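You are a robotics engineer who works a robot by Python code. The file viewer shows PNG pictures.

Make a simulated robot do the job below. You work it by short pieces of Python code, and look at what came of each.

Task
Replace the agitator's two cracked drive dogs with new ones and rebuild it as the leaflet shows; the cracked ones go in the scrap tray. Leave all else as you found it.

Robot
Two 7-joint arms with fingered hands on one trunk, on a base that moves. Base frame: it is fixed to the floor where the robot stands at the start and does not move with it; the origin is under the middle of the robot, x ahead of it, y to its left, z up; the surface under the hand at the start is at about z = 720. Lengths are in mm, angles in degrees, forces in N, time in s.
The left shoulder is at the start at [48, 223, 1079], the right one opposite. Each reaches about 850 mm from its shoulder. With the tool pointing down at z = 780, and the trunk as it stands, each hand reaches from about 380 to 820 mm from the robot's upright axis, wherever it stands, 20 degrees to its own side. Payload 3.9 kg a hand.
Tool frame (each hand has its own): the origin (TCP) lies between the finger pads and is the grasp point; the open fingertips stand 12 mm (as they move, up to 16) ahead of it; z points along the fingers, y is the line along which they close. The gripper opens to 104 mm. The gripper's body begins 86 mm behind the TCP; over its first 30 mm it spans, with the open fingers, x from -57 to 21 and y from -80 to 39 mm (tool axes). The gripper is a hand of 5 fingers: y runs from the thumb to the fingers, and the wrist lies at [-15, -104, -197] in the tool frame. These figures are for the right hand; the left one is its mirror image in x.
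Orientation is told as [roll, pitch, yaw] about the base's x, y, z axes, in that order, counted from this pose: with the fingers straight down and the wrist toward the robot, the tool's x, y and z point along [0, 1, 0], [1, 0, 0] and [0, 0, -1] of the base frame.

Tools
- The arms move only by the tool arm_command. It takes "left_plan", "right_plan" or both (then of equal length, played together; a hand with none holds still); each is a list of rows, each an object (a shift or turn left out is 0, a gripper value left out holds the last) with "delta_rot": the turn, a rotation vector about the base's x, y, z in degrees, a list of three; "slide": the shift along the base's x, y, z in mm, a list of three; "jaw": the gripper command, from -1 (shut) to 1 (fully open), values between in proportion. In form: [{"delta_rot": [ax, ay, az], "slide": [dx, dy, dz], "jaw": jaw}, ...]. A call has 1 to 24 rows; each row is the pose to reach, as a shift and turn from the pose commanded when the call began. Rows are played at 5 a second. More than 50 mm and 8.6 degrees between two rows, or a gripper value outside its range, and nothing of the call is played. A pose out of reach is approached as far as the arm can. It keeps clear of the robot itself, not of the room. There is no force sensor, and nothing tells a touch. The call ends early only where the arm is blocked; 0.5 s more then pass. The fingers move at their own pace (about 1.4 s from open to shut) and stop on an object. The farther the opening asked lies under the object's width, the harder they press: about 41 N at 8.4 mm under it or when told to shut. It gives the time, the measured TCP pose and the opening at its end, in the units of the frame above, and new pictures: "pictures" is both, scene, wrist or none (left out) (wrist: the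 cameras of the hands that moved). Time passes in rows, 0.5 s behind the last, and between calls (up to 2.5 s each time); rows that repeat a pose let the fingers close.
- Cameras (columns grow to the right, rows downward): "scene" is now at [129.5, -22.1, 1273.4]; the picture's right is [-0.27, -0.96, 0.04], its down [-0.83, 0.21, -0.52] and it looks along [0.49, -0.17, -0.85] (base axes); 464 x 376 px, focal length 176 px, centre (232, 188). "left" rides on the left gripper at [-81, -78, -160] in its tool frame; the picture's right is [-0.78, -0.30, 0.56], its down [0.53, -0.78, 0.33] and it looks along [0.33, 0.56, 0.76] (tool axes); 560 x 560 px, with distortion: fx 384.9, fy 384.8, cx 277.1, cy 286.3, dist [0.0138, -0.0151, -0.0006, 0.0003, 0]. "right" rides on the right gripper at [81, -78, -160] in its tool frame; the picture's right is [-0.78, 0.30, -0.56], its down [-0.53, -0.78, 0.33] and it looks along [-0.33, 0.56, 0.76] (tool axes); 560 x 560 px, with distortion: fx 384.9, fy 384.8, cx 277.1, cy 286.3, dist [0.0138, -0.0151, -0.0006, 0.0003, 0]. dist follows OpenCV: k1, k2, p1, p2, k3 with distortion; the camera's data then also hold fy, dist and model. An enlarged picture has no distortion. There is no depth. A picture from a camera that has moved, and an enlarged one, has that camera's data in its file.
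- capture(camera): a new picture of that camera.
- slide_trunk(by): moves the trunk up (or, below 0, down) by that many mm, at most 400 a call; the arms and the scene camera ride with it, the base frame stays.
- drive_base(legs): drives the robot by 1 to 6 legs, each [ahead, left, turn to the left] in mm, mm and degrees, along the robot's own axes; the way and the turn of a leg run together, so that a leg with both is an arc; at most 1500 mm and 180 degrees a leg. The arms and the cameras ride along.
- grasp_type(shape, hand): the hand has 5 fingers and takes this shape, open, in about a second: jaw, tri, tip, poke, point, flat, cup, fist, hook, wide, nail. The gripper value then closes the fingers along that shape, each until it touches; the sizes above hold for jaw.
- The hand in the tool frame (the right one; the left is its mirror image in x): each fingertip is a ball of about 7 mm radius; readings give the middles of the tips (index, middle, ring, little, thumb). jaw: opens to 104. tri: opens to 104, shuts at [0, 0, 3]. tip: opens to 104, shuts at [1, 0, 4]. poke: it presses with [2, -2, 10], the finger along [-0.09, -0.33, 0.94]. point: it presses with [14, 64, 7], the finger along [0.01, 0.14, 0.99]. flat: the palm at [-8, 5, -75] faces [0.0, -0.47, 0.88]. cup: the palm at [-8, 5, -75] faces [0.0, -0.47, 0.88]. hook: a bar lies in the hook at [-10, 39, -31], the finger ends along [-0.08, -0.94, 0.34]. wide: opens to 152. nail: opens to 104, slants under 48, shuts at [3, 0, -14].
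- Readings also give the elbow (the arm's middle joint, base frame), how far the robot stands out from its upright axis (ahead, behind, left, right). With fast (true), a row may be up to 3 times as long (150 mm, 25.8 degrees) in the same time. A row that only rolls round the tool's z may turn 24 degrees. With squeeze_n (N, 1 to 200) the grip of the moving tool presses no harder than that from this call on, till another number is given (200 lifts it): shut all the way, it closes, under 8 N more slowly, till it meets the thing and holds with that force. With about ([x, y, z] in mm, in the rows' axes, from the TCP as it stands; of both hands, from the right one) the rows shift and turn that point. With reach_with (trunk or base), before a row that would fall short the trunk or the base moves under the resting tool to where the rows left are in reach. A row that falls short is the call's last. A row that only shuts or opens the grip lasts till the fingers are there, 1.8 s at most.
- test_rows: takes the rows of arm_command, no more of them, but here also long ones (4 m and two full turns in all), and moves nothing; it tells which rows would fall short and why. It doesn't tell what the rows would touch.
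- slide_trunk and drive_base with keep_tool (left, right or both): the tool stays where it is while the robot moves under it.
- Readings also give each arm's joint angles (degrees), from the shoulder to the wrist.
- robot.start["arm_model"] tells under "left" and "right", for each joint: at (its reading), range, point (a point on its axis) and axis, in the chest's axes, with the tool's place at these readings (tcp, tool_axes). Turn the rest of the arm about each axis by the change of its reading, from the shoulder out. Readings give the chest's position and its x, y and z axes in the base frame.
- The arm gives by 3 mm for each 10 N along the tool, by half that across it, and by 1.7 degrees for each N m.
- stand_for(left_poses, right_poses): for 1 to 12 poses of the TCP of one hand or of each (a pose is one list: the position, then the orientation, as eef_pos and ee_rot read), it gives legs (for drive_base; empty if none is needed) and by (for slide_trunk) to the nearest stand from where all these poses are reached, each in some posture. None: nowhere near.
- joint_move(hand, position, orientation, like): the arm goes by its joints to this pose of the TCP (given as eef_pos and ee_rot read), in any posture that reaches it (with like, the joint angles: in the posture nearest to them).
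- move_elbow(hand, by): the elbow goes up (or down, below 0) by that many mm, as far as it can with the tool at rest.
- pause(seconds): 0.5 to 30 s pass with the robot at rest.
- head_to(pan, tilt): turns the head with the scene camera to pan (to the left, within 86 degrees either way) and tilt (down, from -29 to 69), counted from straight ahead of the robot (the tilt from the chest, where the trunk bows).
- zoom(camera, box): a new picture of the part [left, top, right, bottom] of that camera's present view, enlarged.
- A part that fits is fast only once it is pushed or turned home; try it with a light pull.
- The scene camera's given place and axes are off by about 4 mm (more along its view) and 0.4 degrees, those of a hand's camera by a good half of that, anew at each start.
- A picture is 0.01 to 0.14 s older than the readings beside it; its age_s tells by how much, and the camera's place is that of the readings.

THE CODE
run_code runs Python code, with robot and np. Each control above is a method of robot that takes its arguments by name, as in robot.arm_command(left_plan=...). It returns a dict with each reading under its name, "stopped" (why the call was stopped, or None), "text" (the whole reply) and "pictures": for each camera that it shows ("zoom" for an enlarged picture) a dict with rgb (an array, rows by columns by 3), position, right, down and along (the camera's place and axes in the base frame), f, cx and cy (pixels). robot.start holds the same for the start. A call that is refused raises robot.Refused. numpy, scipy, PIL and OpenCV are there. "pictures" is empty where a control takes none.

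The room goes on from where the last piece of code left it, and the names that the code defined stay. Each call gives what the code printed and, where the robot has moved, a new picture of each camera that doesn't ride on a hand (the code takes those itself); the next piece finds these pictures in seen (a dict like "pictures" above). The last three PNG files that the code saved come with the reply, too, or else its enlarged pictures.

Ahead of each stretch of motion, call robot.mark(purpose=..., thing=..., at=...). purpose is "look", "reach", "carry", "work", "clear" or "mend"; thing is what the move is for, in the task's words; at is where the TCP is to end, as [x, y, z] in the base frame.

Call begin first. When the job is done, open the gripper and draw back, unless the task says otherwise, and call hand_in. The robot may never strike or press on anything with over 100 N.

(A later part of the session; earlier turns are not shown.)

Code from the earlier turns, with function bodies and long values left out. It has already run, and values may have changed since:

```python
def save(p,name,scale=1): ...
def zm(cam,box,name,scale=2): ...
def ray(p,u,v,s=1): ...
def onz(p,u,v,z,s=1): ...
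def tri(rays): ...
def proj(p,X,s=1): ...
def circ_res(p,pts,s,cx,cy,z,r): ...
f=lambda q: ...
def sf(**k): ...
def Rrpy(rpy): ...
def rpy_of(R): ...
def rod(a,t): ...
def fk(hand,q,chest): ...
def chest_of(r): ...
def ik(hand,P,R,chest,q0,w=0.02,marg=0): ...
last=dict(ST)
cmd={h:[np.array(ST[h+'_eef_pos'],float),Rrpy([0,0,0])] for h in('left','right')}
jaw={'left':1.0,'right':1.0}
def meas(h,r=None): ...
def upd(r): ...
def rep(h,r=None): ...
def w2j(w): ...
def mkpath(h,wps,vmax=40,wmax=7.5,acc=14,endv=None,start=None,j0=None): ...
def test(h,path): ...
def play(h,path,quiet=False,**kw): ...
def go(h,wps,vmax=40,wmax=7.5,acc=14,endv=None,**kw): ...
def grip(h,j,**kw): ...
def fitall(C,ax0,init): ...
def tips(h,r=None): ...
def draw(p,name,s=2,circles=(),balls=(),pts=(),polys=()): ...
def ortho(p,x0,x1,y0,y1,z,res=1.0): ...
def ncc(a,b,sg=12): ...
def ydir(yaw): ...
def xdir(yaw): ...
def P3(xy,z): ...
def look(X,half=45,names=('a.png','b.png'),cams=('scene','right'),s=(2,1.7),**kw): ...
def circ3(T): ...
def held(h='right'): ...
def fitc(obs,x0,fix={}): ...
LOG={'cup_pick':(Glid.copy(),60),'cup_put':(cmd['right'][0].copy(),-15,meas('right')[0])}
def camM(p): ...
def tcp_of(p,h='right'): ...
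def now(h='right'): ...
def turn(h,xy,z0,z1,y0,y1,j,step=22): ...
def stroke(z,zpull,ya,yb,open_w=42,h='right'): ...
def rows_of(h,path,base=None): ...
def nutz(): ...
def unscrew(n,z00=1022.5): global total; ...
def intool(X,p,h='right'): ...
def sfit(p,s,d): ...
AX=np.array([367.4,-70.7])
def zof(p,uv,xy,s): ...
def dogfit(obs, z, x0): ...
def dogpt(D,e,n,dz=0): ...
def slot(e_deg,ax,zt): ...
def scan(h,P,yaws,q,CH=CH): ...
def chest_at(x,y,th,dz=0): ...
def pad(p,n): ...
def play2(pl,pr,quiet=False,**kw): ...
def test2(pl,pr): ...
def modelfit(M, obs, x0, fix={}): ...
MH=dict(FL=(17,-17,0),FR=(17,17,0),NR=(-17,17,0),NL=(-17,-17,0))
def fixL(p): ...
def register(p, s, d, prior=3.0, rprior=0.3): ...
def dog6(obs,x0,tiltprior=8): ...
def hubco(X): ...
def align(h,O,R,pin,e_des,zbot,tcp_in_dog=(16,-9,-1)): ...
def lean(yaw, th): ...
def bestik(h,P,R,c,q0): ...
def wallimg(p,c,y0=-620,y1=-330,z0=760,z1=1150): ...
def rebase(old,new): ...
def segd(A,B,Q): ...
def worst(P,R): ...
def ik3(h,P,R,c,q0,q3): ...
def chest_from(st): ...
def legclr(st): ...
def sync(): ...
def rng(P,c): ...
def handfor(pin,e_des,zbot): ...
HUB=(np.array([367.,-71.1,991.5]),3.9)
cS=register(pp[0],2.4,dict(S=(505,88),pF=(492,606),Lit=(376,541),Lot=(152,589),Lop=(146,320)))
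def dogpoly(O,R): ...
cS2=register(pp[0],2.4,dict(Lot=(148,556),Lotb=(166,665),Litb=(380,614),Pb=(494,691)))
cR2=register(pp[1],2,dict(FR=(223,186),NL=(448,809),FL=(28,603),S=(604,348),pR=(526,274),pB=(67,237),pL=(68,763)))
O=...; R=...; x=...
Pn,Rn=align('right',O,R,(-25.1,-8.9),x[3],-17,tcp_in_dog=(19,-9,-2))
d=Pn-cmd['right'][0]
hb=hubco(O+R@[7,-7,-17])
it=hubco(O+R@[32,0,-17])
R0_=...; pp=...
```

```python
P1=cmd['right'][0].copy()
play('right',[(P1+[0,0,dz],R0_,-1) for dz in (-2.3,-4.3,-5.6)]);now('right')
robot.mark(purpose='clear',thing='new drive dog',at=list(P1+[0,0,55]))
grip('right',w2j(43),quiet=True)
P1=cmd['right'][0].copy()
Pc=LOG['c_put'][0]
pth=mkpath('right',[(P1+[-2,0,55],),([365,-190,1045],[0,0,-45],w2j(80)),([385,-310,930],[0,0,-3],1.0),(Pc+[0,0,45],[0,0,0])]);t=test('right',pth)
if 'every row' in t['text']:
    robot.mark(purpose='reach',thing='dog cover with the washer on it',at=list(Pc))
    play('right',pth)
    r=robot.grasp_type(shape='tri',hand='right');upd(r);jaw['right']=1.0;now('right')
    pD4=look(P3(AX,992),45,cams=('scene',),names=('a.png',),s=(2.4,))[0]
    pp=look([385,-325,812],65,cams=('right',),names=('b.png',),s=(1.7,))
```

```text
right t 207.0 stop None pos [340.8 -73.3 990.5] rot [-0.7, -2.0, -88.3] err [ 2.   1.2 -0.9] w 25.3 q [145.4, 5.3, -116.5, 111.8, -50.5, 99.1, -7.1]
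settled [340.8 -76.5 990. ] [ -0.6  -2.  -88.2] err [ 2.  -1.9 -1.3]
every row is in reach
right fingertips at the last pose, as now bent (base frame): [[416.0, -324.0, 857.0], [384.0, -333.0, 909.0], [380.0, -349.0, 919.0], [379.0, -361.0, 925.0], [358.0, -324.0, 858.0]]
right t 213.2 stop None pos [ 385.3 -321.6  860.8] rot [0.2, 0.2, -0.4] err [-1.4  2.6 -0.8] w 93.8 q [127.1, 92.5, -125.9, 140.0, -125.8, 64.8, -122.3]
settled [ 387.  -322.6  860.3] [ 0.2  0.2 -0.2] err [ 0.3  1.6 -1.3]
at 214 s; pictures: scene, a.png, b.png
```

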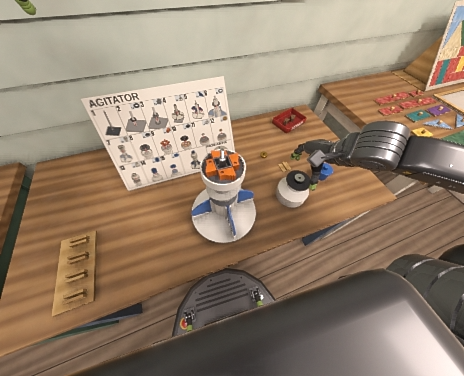

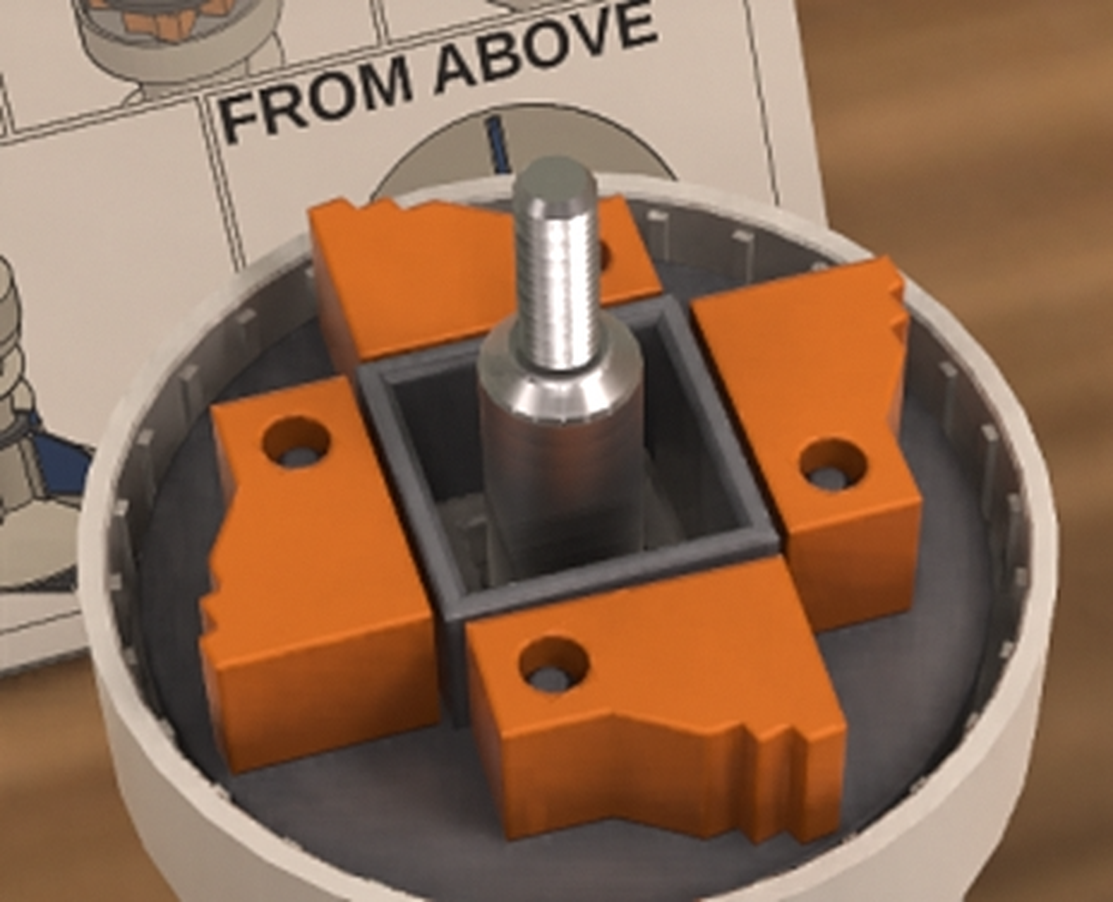

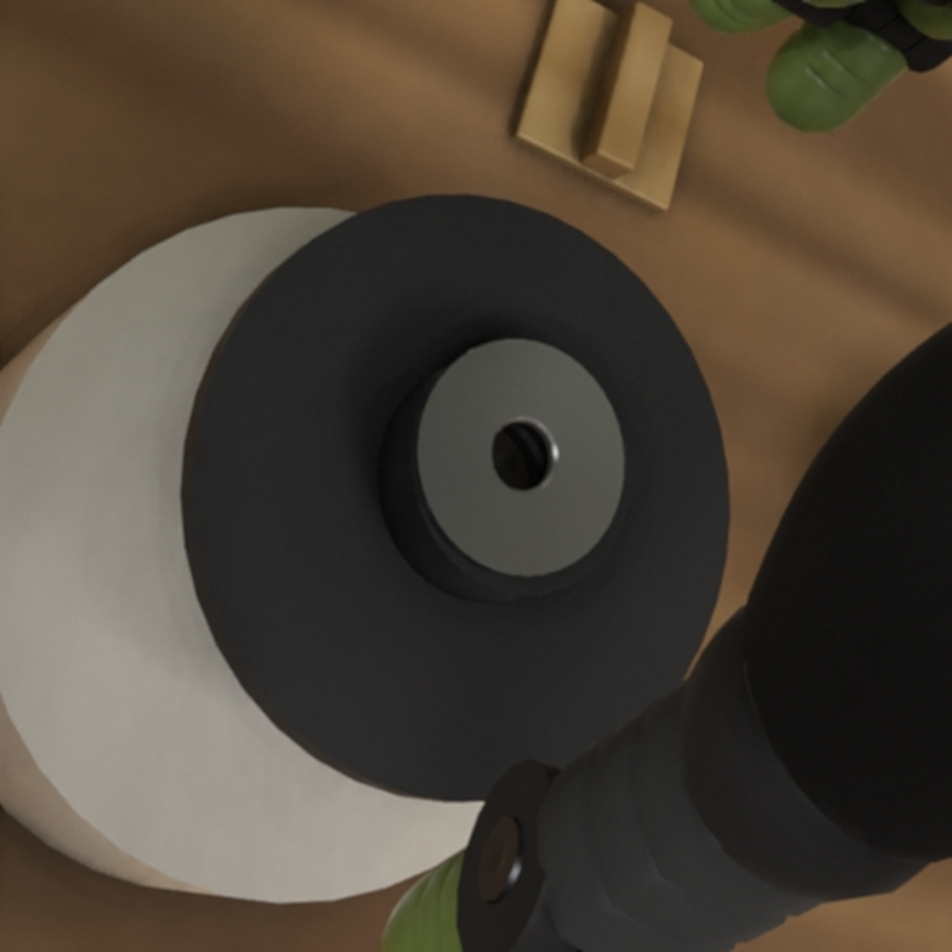

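```python
cpts=[(350,217),(400,199),(465,194),(545,213),(620,258),(685,335),(720,425),(730,510),(717,600),(690,670),(480,801),(400,790),(300,738),(230,650),(192,540),(190,450),(215,360),(275,270)]
ct=fitc([(pp[0],1.7,cpts)],[385,-325,817,40],fix=dict(r=40));print(intool(ct,pp[0]))
wpts=[(417,450),(430,505),(470,555),(527,577),(585,557),(618,510),(624,455),(603,390),(560,349),(515,338),(462,356),(428,400)]
wt=fitc([(pp[0],1.7,wpts)],[385,-325,830,15],fix=dict(r=15));print(intool(wt,pp[0]))
wt2=fitc([(pp[0],1.7,wpts)],[385,-325,830,15],fix=dict(z=ct[2]+13));print('washer off',wt2[:2]-ct[:2])
P,R=tcp_of(pp[0]);d=ct[:3]-P-R@[-0.8,-2.3,0.2];print(d)
Gc2=cmd['right'][0]+d;print(Gc2,Pc)
go('right',[(Gc2,[0,0,0],w2j(98))],acc=7);now('right')
pp=look([385,-325,812],65,cams=('right',),names=('b.png',),s=(1.7,))
```

```text
[ 383.9 -325.   815.9   40. ] rms 0.22
[-2.6 -2.9 44.4]
[ 384.3 -323.2  829.7   15. ] rms 0.1
[-0.8 -2.6 30.6]
[ 384.7 -323.5  828.9   15.1] rms 0.1
washer off [0.7 1.4]
[ -0.8  -1.6 -44.2]
[ 385.9 -325.8  817.4] [ 386.7 -324.2  816.6]
right t 215.7 stop None pos [ 386.1 -325.2  815.8] rot [0.0, 0.1, -0.3] err [ 0.2  0.6 -1.6] w 93.8 q [120.4, 91.3, -130.3, 138.1, -135.9, 58.0, -117.5]
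settled [ 387.4 -325.6  818.3] [ 0.2  0.2 -0.2] err [1.5 0.2 0.8]
at 216 s; pictures: scene, b.png
```

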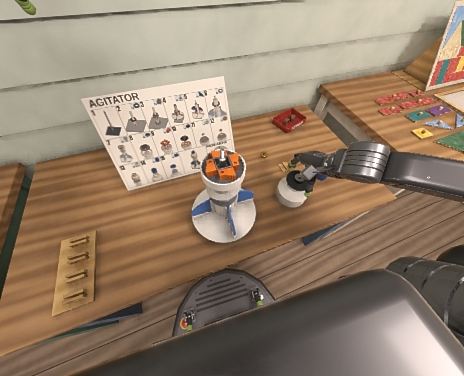

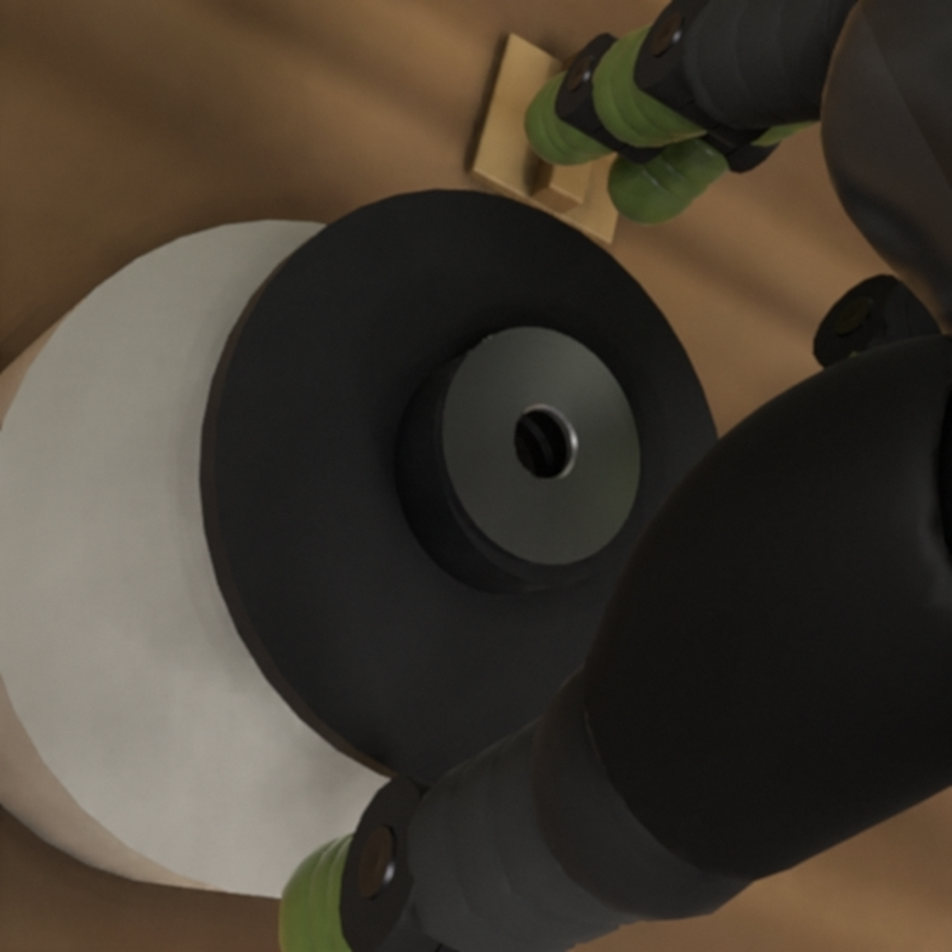

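```python
cpts=[(325,227),(380,201),(445,190),(520,202),(605,252),(675,335),(717,430),(215,480),(228,585),(272,675),(335,742)]
ct=fitc([(pp[0],1.7,cpts)],[385,-325,817,40],fix=dict(r=40));cT=intool(ct,pp[0]);print(cT)
G=cmd['right'][0]+[0,0,-np.clip(cT[2]+0.2,-1.5,1.5)];R00=Rrpy([0,0,0])
play('right',[(G,R00,w2j(96)),(G,R00,-1)],squeeze_n=10)
robot.mark(purpose='carry',thing='dog cover with the washer on it',at=[368,-69,998])
play('right',[(G+[0,0,z],R00,-1) for z in (0,0.5,2,5,9,14)]);held();now()
pp=look([385,-325,826],65,cams=('right',),names=('b.png',),s=(1.7,))
```

```text
[ 383.7 -324.9  818.7   40. ] rms 0.19
[ 0.7 -3.7 -0.4]
right t 217.3 stop None pos [ 386.2 -326.   816.8] rot [0.0, 0.1, -0.3] err [ 0.3 -0.2 -0.8] w 74.1 q [120.5, 91.3, -130.2, 138.2, -135.8, 58.2, -117.4]
right t 218.9 stop None pos [ 385.5 -325.1  830.6] rot [0.1, 0.3, -0.4] err [-0.4  0.7 -1. ] w 72.9 q [121.6, 92.1, -128.0, 138.8, -132.5, 60.1, -119.6]
held: tool [ 1.9 -0.7] r 37.1 z [3.9 4.  3. ] base [ 384.8 -323.2  827. ]
settled [ 387.5 -326.4  831.4] [ 0.2  0.3 -0.2] err [ 1.6 -0.6 -0.2]
at 219 s; pictures: scene, b.png
```

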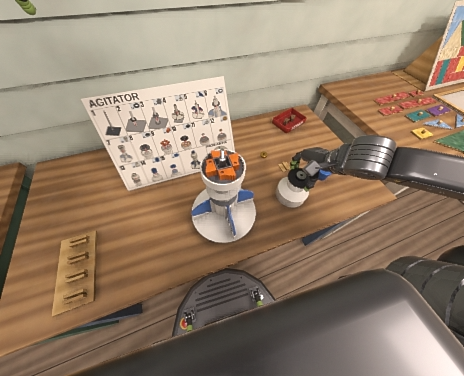

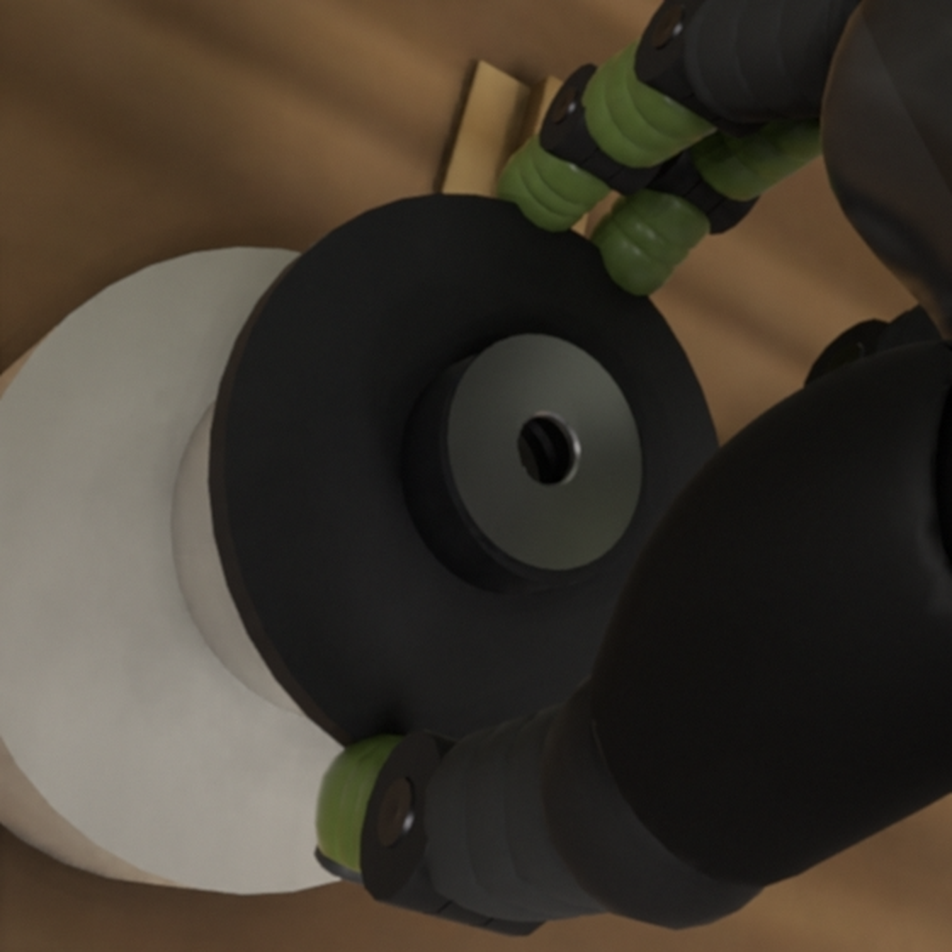

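```python
wpts=[(447,440),(458,497),(500,550),(557,571),(610,549),(638,497),(640,440),(622,390),(583,349),(533,334),(485,350),(456,392)]
wt=fitc([(pp[0],1.7,wpts)],[385,-325,844,15],fix=dict(r=15));WT=intool(wt,pp[0]);print('washer',WT)
cpts=[(300,255),(370,211),(445,194),(505,199),(580,238),(660,310),(718,440),(225,480),(238,580),(280,665),(340,738)]
ct=fitc([(pp[0],1.7,cpts)],[385,-325,831,40],fix=dict(r=40));CT=intool(ct,pp[0]);print('cover',CT)
c4=register(pD4,2.4,dict(FL=(356,367),FR=(674,294),NR=(781,549),NL=(446,619),S=(555,179),pR=(831,478),pF=(549,678),pL=(298,456)))
for k,uv,z in (('Fop',(504,738),0),('Fopb',(507,841),-17),('Fot',(845,728),0),('Fotb',(837,830),-17),('Lot',(220,671),0),('Lotb',(234,774),-17),('Lit',(434,614),0),('Litb',(438,722),-17),('Rop',(922,497),0),('Ropb',(912,609),-17)):
    MH[k]=tuple(hubco(onz(c4,*uv,991.5+z,2.4)));print(k,np.array(MH[k]))
Rc=Rrpy([0,0,61]);S3=dogpt(HUB,0,0,38.2)
Ph=P3(S3[:2]-(Rc@WT)[:2],1039.5);print(Ph)
P=cmd['right'][0]
pth=mkpath('right',[(P+[0,0,60],),([385,-240,1020],[0,0,25]),(Ph+[3,-50,25],[0,0,52]),(Ph+[0,0,14],Rc),(Ph,)],vmax=34,acc=6,endv=4);t=test('right',pth)
print(np.array([p[0] for p in pth[-12:]]))
```

```text
[ 385.3 -324.8  843.9   15. ] rms 0.14
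washer [  1.7  -2.3 -12.4]
[ 385.4 -326.7  829.9   40. ] rms 0.29
cover [-0.3 -2.1  1.6]
cam corr [-0.9 -0.3 -0.4] [0.14, -0.09, -0.02] res [0.2, 0.2, 0.71, 0.2, 0.28, 0.26, 0.37, 0.17]
Fop [-32.  -15.4   0. ]
Fopb [-32.2 -15.6 -17. ]
Fot [-40.3  16.    0. ]
Fotb [-40.4  16.  -17. ]
Lot [-16.6 -39.2   0. ]
Lotb [-16.5 -39.3 -17. ]
Lit [-15.9 -17.8   0. ]
Litb [-16.2 -18.3 -17. ]
Rop [-15.7  32.4   0. ]
Ropb [-16.4  32.2 -17. ]
[ 369.6  -69.9 1039.5]
every row is in reach
right fingertips at the last pose, as now bent (base frame): [[383.0, -28.0, 1035.0], [398.0, -37.0, 1035.0], [390.0, -85.0, 1104.0], [399.0, -93.0, 1109.0], [348.0, -109.0, 1036.0]]
[[ 385.4 -269.6  995.2]
 [ 385.1 -243.9 1017.3]
 [ 383.4 -215.1 1035.2]
 [ 379.8 -184.8 1049.7]
 [ 376.2 -155.9 1059.4]
 [ 373.4 -129.7 1064.1]
 [ 371.7 -107.1 1063.9]
 [ 370.6  -88.5 1061.5]
 [ 369.8  -74.3 1057.7]
 [ 369.6  -69.9 1049.1]
 [ 369.6  -69.9 1042.3]
 [ 369.6  -69.9 1039.5]]
at 219 s; pictures: scene
```

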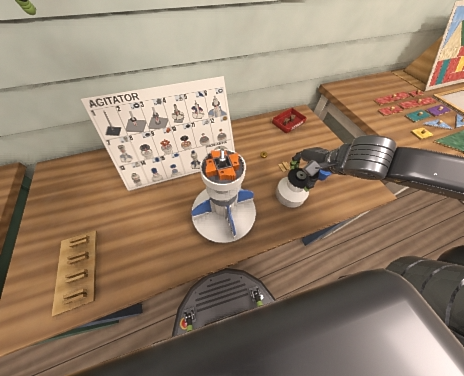

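```python
play('right',pth);now()
pp=look(P3(AX,1015),58,names=('a.png','b.png'),s=(2.4,2))
```

```text
right t 223.8 stop None pos [ 370.4  -70.5 1038. ] rot [0.0, -0.1, 60.8] err [ 0.8 -0.6 -1.5] w 72.7 q [129.6, 50.4, -94.2, 126.6, -73.0, 59.1, -159.9]
settled [ 370.3  -71.9 1038.1] [ 0.1 -0.1 61.1] err [ 0.8 -2.  -1.4]
at 224 s; pictures: scene, a.png, b.png
```

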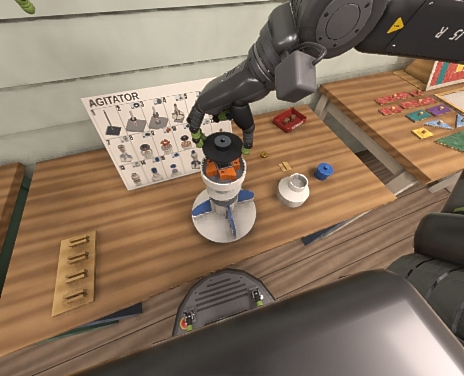

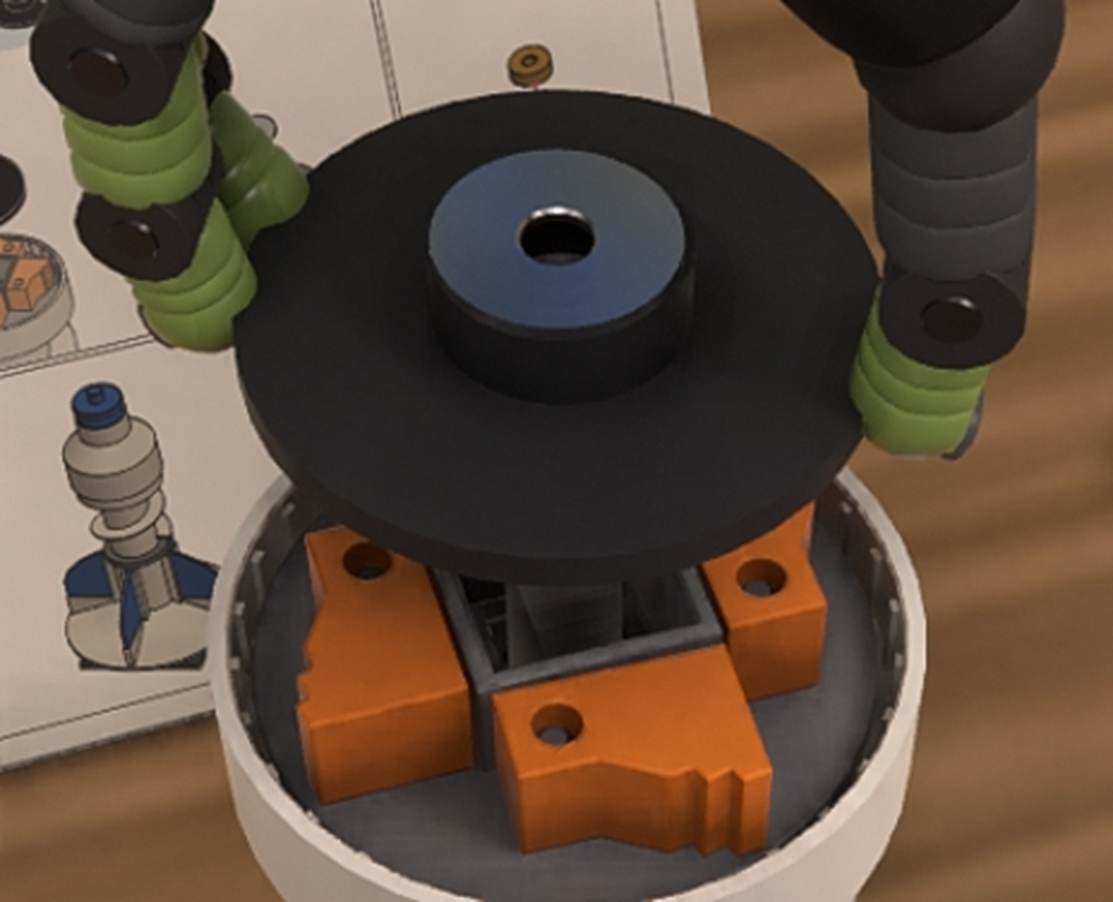

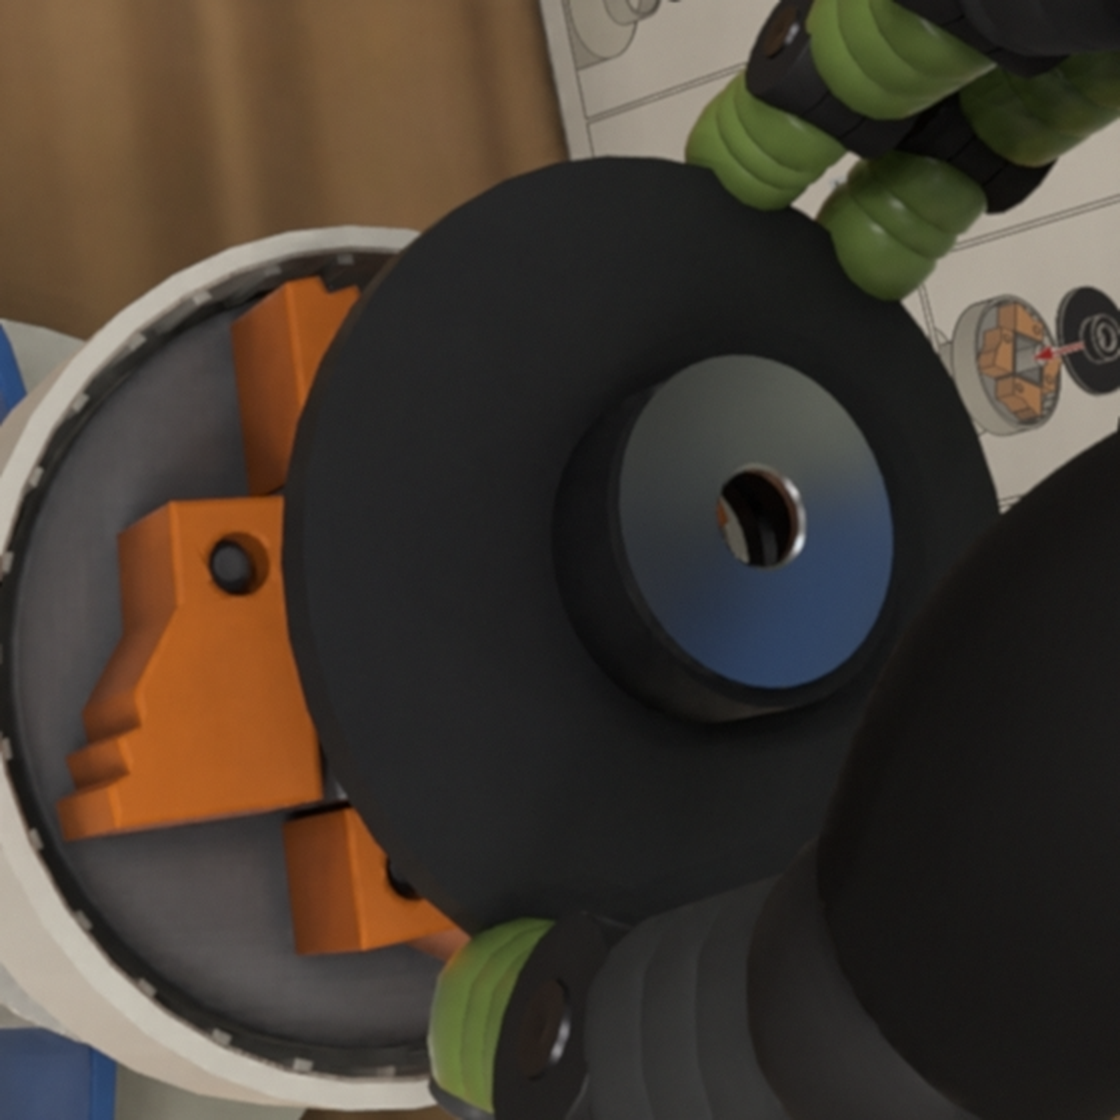

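```python
cS=register(pp[0],2.4,dict(Fop=(521,778),Fopb=(523,853),Fot=(772,771),Fotb=(767,847),Lot=(311,726),Lotb=(322,804),Lit=(470,684),Litb=(473,766),Rop=(827,598),Ropb=(820,684)))
cR=register(pp[1],2,dict(Fop=(172,501),Fopb=(118,536),Fot=(116,833),Fotb=(66,841),Lot=(285,284),Lotb=(232,323),Rop=(360,952),Ropb=(296,954)))
wS=[(429,240),(445,283),(495,317),(558,328),(620,316),(668,281),(685,236),(665,191),(615,159),(555,149),(495,160),(447,195)]
wR=[(619,500),(635,585),(690,655),(770,688),(845,660),(884,595),(892,520),(868,440),(810,377),(742,355),(675,375),(632,430)]
w=fitc([(cS,2.4,wS),(cR,2,wR)],[367,-71,1051,15]);print('washer',hubco(w[:3]))
for p,s,q in((cS,2.4,wS),(cR,2,wR)): print(hubco(fitc([(p,s,q)],[367,-71,1051,15],fix=dict(r=15.1))[:3]))
cSp=[(310,168),(400,118),(500,93),(570,89),(660,101),(760,143),(835,205),(877,270),(540,558),(420,537),(310,470),(700,530),(810,450)]
cRp=[(420,236),(500,182),(610,156),(690,163),(800,212),(910,310),(970,420),(1000,510),(303,560),(320,700),(370,820)]
c=fitc([(cS,2.4,cSp),(cR,2,cRp)],[367,-71,1038,40]);print('cover',hubco(c[:3]))
```

```text
cam corr [-0.2  0.2 -1.6] [0.04, -0.08, -0.01] res [0.11, 0.04, 0.09, 0.21, 0.2, 0.09, 0.24, 0.17, 0.32, 0.17]
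cam corr [-0.1  3.2  1.1] [-0.4, 0.21, 0.12] res [0.46, 0.4, 0.64, 0.26, 0.23, 0.12, 0.71, 0.32]
[ 367.7  -70.7 1050.3   14.9] rms 0.19
washer [ 0.7 -0.3 58.8]
[ 371.1  -71.6 1046.9   15.1] rms 0.11
[ 4.   0.8 55.4]
[ 368.5  -70.5 1049.5   15.1] rms 0.1
[ 1.5 -0.5 58. ]
[ 367.9  -71.  1038.5   39.1] rms 0.58
cover [ 0.9 -0.  47. ]
at 224 s; pictures: none, as the robot has not moved
```

```python
P0_=cmd['right'][0]+[-0.8,-0.3,0]
play('right',[(P0_+[0,0,-z],Rc,-1) for z in (2,6,11,15,18,20,22,24)]);now()
pp=look(P3(AX,1015),50,names=('a.png','b.png'),s=(2,1.7))
```

```text
right t 225.8 stop None pos [ 368.6  -69.7 1014.6] rot [0.0, -0.1, 60.8] err [-0.2  0.5 -0.9] w 72.3 q [127.1, 51.0, -95.7, 129.1, -77.4, 56.9, -158.1]
settled [ 370.5  -70.4 1015.1] [ 0.1 -0.1 61. ] err [ 1.8 -0.2 -0.4]
at 226 s; pictures: scene, a.png, b.png
```

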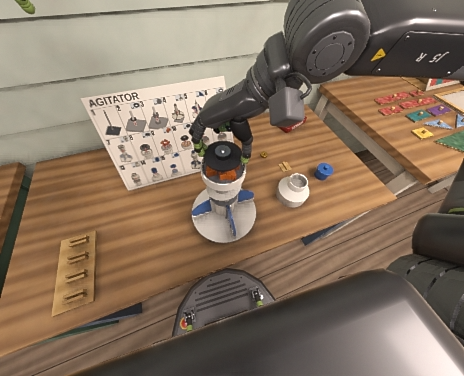

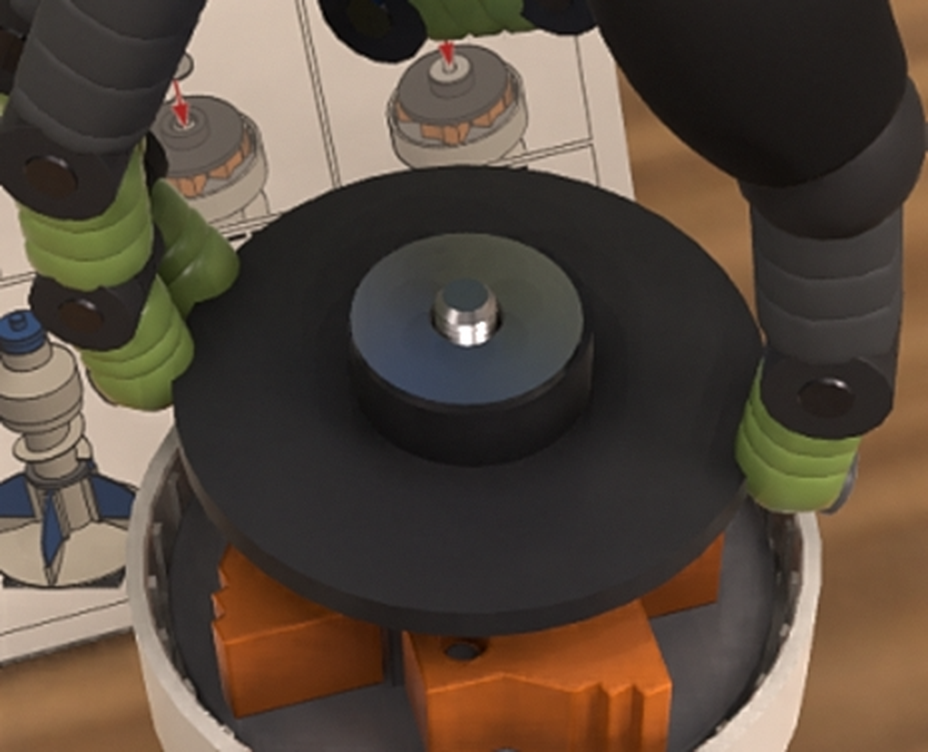

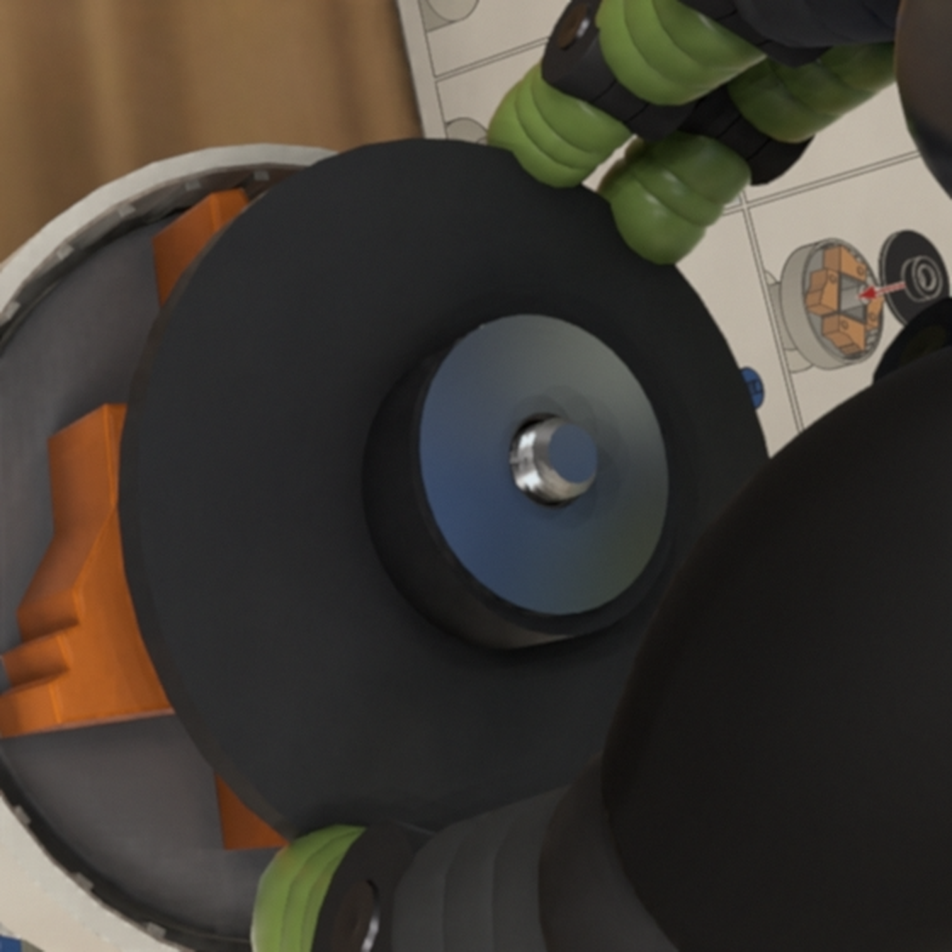

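```python
P1=cmd['right'][0]+[0,0.3,0]
play('right',[(P1+[0,0,-z],Rc,-1) for z in (3,7,11,14,16.3,17.6)]);now()
robot.mark(purpose='clear',thing='dog cover with the washer on it',at=list(P1+[0,0,40]))
grip('right',w2j(97),quiet=True)
pq=look(P3(AX,1005),50,names=('a.png','b.png'),s=(2,1.7))
P1=cmd['right'][0].copy();Gn=np.array([580,-291,734.])
pth=mkpath('right',[(P1+[0,0,55],),(P1+[28,-55,68],[0,0,48],w2j(85)),([520,-245,930],[0,0,5],w2j(62)),(Gn+[0,0,60],[0,0,-10],w2j(52)),(Gn+[0,0,28],)]);t=test('right',pth)
```

```text
right t 227.3 stop None pos [368.3 -69.1 996.9] rot [0.0, -0.2, 60.8] err [-0.5  0.8 -1. ] w 71.0 q [125.3, 51.0, -98.1, 130.3, -81.2, 54.5, -156.9]
settled [369.7 -69.8 996.8] [ 0.  -0.1 61. ] err [ 0.9  0.1 -1.1]
every row is in reach
right fingertips at the last pose, as now bent (base frame): [[637.0, -292.0, 757.0], [634.0, -309.0, 757.0], [569.0, -314.0, 817.0], [566.0, -326.0, 823.0], [524.0, -281.0, 759.0]]
at 229 s; pictures: scene, a.png, b.png
```

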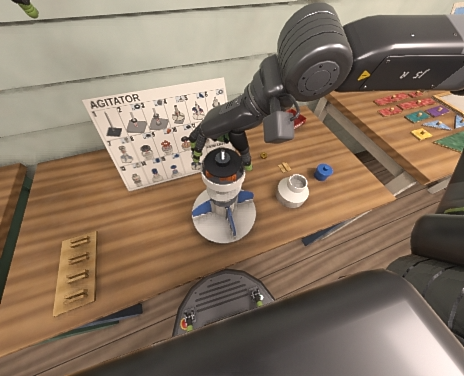

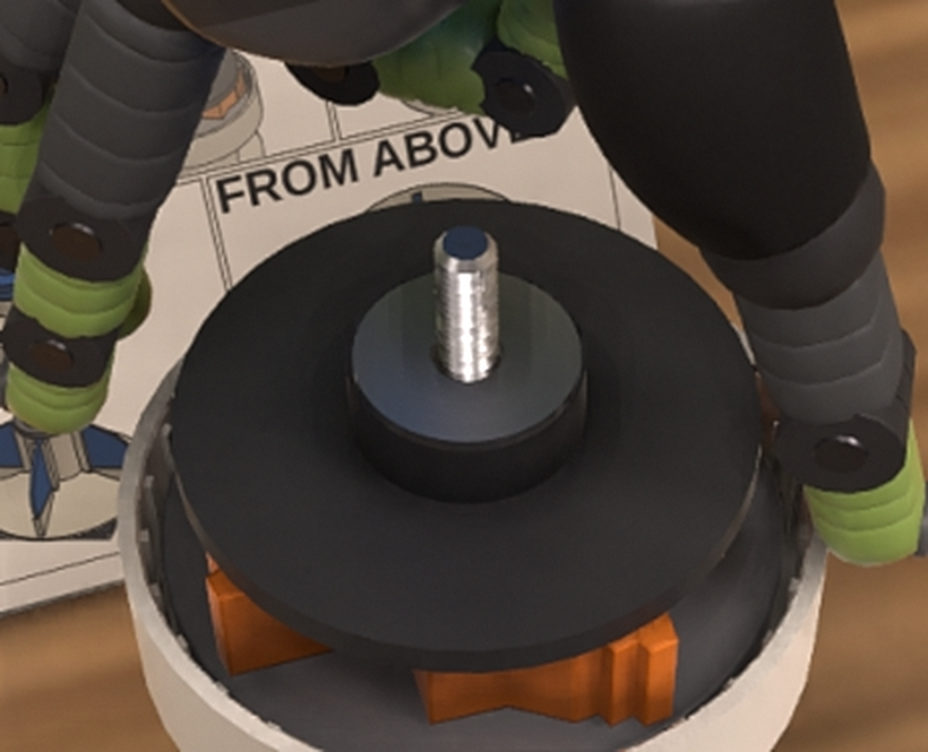

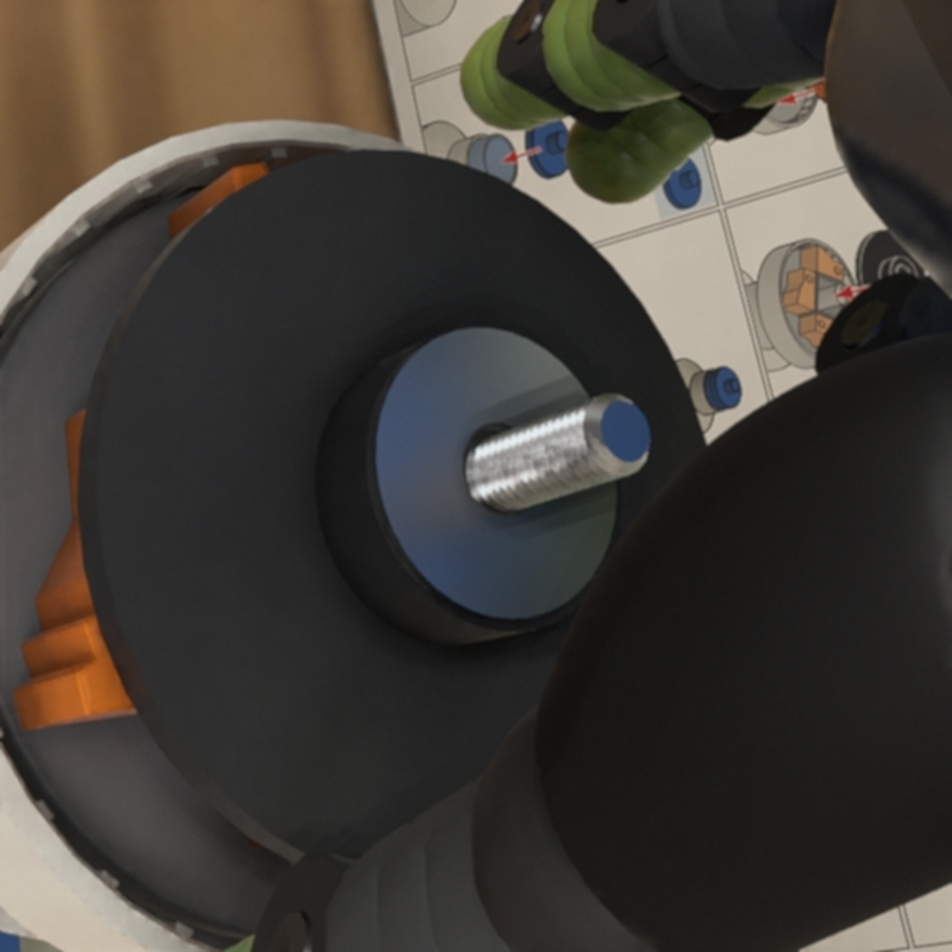

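```python
sS=[(444,243),(452,231),(466,226),(481,231),(489,243),(481,255),(466,259),(452,255)];sR=[(620,400),(642,412),(650,437),(642,458),(628,462),(607,449),(600,425),(606,408)]
wS=[(352,356),(368,402),(415,434),(468,442),(525,431),(570,396),(583,354),(565,308),(520,278),(410,281),(368,313)]
wR=[(375,455),(388,525),(435,590),(505,619),(570,605),(608,560),(616,510),(585,392),(535,344),(478,327),(422,347),(386,395)]
a=fitc([(pq[0],2,sS),(pq[1],1.7,sR)],[367,-71,1030,3]);b=fitc([(pq[0],2,wS),(pq[1],1.7,wR)],[367,-71,1011,15]);print(a[2]-b[2], intool(a,pq[1]))
a1=fitc([(pq[0],2,sS)],a,fix=dict(x=a[0],y=a[1]));b1=fitc([(pq[0],2,wS)],b,fix=dict(x=a[0],y=a[1]));print(a1[2]-b1[2])
STUD=cmd['right'][0]+a[:3]-tcp_of(pq[1])[0];print('stud in cmd frame',STUD)
if a1[2]-b1[2]>18.5:
    robot.mark(purpose='reach',thing='brass nut',at=list(Gn))
    play('right',pth);now()
    pp=look(Gn,40,cams=('right',),names=('b.png',),s=(1.7,))
    pSt=look(P3(AX,1008),55,cams=('scene',),names=('a.png',),s=(2.4,))[0]
```

```text
[ 367.5  -71.3 1029.9    2.9] rms 0.11
[ 367.2  -71.1 1009.8   15.1] rms 0.17
20.15297878418255 [  1.2  -2.7 -34.2]
[ 367.5  -71.3 1029.9    2.8] rms 0.05
[ 367.5  -71.3 1009.3   15.2] rms 0.12
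20.623480343386518
stud in cmd frame [ 366.4  -71.8 1032.1]
right t 232.9 stop None pos [ 581.  -287.9  761.6] rot [-0.1, 0.0, -10.0] err [ 1.   3.1 -0.4] w 51.2 q [99.5, 52.9, -117.0, 98.1, -132.9, 50.6, -100.6]
settled [ 583.4 -288.8  761.6] [ -0.    0.1 -10. ] err [ 3.4  2.2 -0.4]
at 233 s; pictures: scene, b.png, a.png
```

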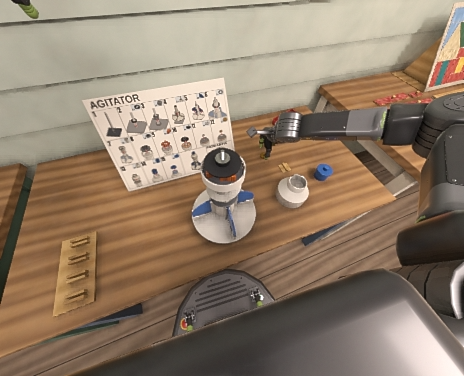

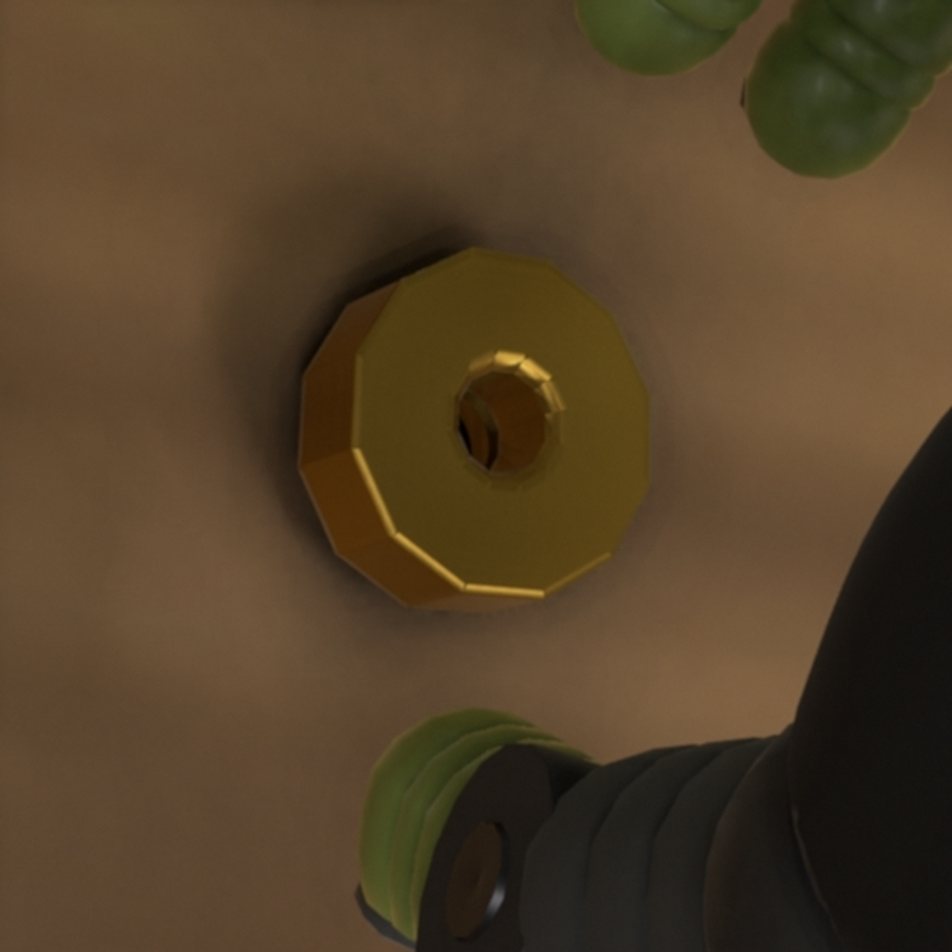

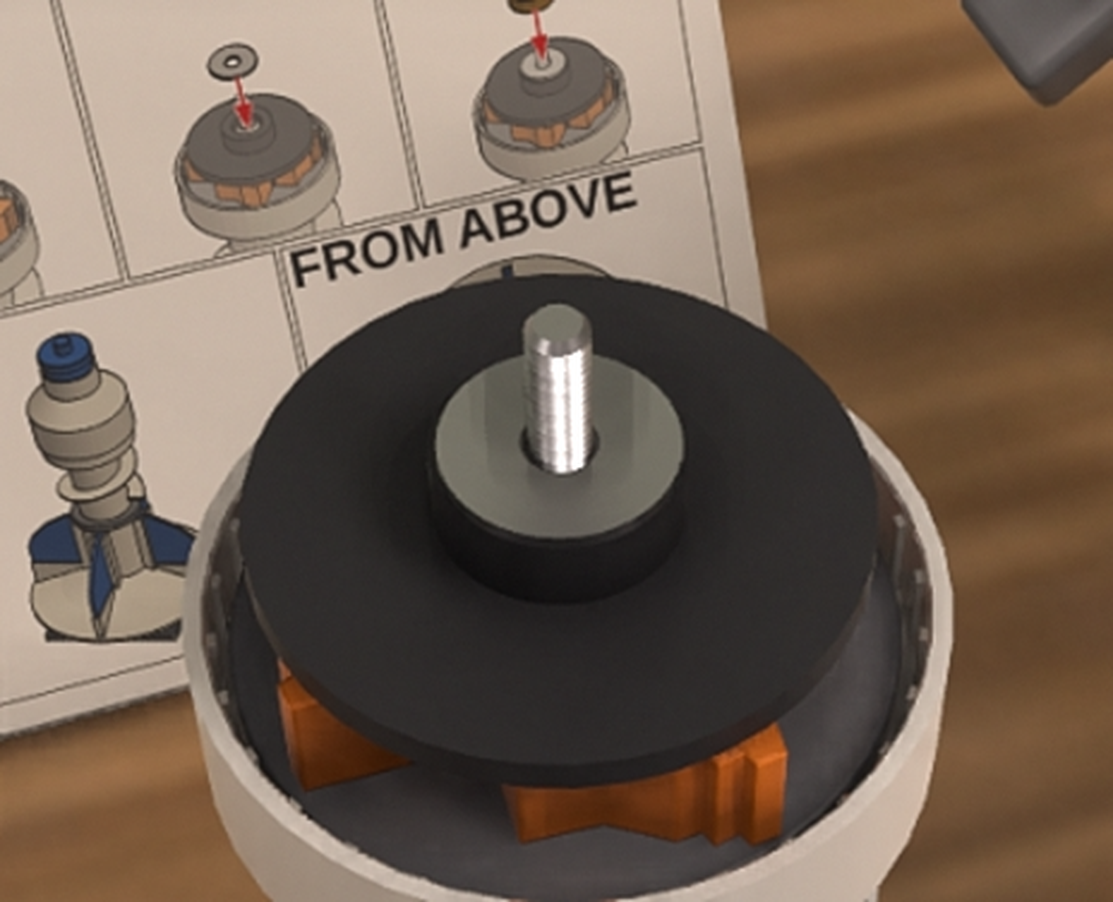

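```python
nh=[(355,353),(353,449),(393,535),(464,590),(543,597),(611,556),(648,482),(649,397),(612,317),(549,263),(473,247),(402,279)]
nt=fitc([(pp[0],1.7,nh)],[580,-290,735,15],fix=dict(r=15));print(intool(nt,pp[0]))
P,R=tcp_of(pp[0]);d=nt[:3]-P-R@[0,-0.3,-1.0];Gn=cmd['right'][0]+d;print(d,Gn)
Rn_=Rrpy([0,0,-10])
go('right',[(Gn+[0,0,10],Rn_,w2j(48)),(Gn,)],acc=6);now()
pp=look(Gn,40,cams=('right',),names=('b.png',),s=(1.7,))
```

```text
[ 585.8 -293.1  733.4   15. ] rms 0.09
[-3.8  3.2 28.2]
[  2.7  -4.3 -29.2] [ 582.7 -295.3  732.8]
right t 234.2 stop None pos [ 583.2 -294.8  732.5] rot [-0.1, 0.0, -10.1] err [ 0.5  0.5 -0.3] w 47.2 q [95.7, 52.1, -117.2, 95.1, -136.0, 47.6, -99.0]
settled [ 584.  -295.5  731.7] [ 0.1 -0.1 -9.9] err [ 1.2 -0.1 -1.1]
at 234 s; pictures: scene, b.png
```

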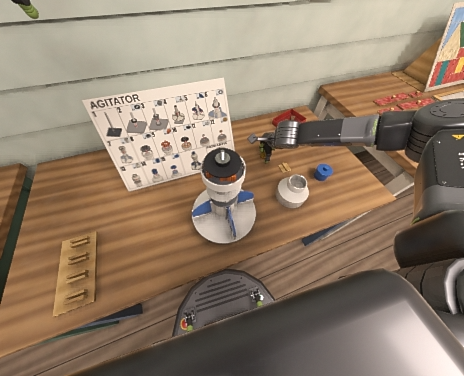

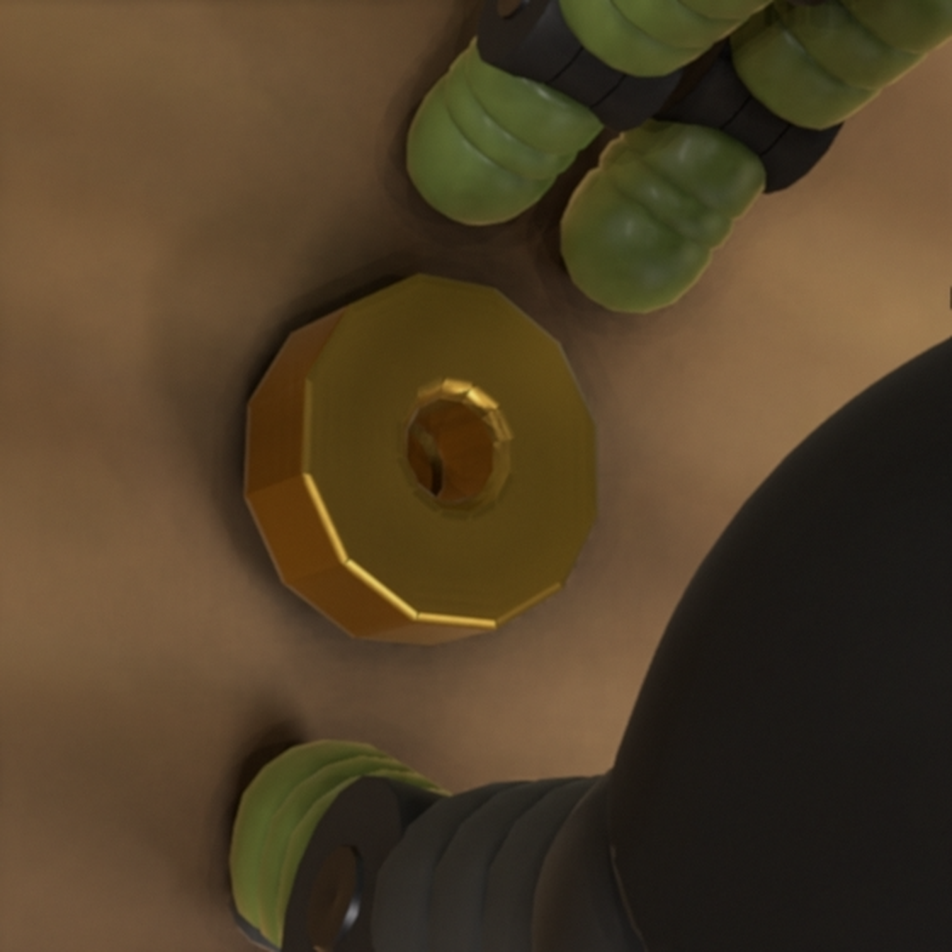

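```python
nh=[(305,379),(304,475),(345,562),(417,618),(496,626),(562,585),(598,510),(597,422),(559,343),(496,288),(420,273),(347,307)]
nt=fitc([(pp[0],1.7,nh)],[580,-290,735,15],fix=dict(r=15));nT=intool(nt,pp[0]);print(nT)
G=cmd['right'][0]+Rn_@(np.clip(nT-[0,-0.3,-1.2],-2,2)*[0.8,0.8,0.8])
play('right',[(G,Rn_,w2j(45)),(G,Rn_,-1)],squeeze_n=14)
robot.mark(purpose='carry',thing='brass nut',at=[367,-71,1029])
R60=Rrpy([0,0,60]);Ph=np.array([366.6,-71.2,1050.])
pth=[(G+[0,0,z],Rn_,-1) for z in (0,1)]+mkpath('right',[(G+[0,0,55],),([520,-245,935],[0,0,5]),(Ph+[28,-55,22],[0,0,48]),(Ph+[0,0,12],R60),(Ph,)],endv=5,start=(G+[0,0,1],Rn_));t=test('right',pth)
if 'every row' in t['text']:
    play('right',pth);held();now()
    pp=look(P3(AX,1030),42,names=('a.png','b.png'),s=(2.4,2))
```

```text
[ 584.5 -292.8  733.2   15. ] rms 0.05
[ 2.7  0.1 -1.5]
right t 235.9 stop None pos [ 583.5 -294.1  732.6] rot [-0.1, 0.0, -10.1] err [ 0.2 -0.3 -0.5] w 21.8 q [95.7, 51.8, -117.1, 94.9, -135.9, 47.8, -99.0]
every row is in reach
right fingertips at the last pose, as now bent (base frame): [[368.0, -51.0, 1045.0], [383.0, -61.0, 1045.0], [385.0, -89.0, 1104.0], [394.0, -96.0, 1111.0], [356.0, -90.0, 1046.0]]
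right t 240.7 stop None pos [ 366.8  -71.7 1047.8] rot [-0.2, 0.1, 59.6] err [ 0.2 -0.5 -2.2] w 20.9 q [130.8, 50.2, -94.0, 126.6, -72.6, 60.1, -158.2]
held: tool [2.7 0.2] r 11.8 z [3.4 3.  2.4] base [ 364.5  -70.2 1044.9]
settled [ 368.2  -71.6 1047. ] [-0.1  0.1 59.7] err [ 1.6 -0.4 -3. ]
at 241 s; pictures: scene, a.png, b.png
```

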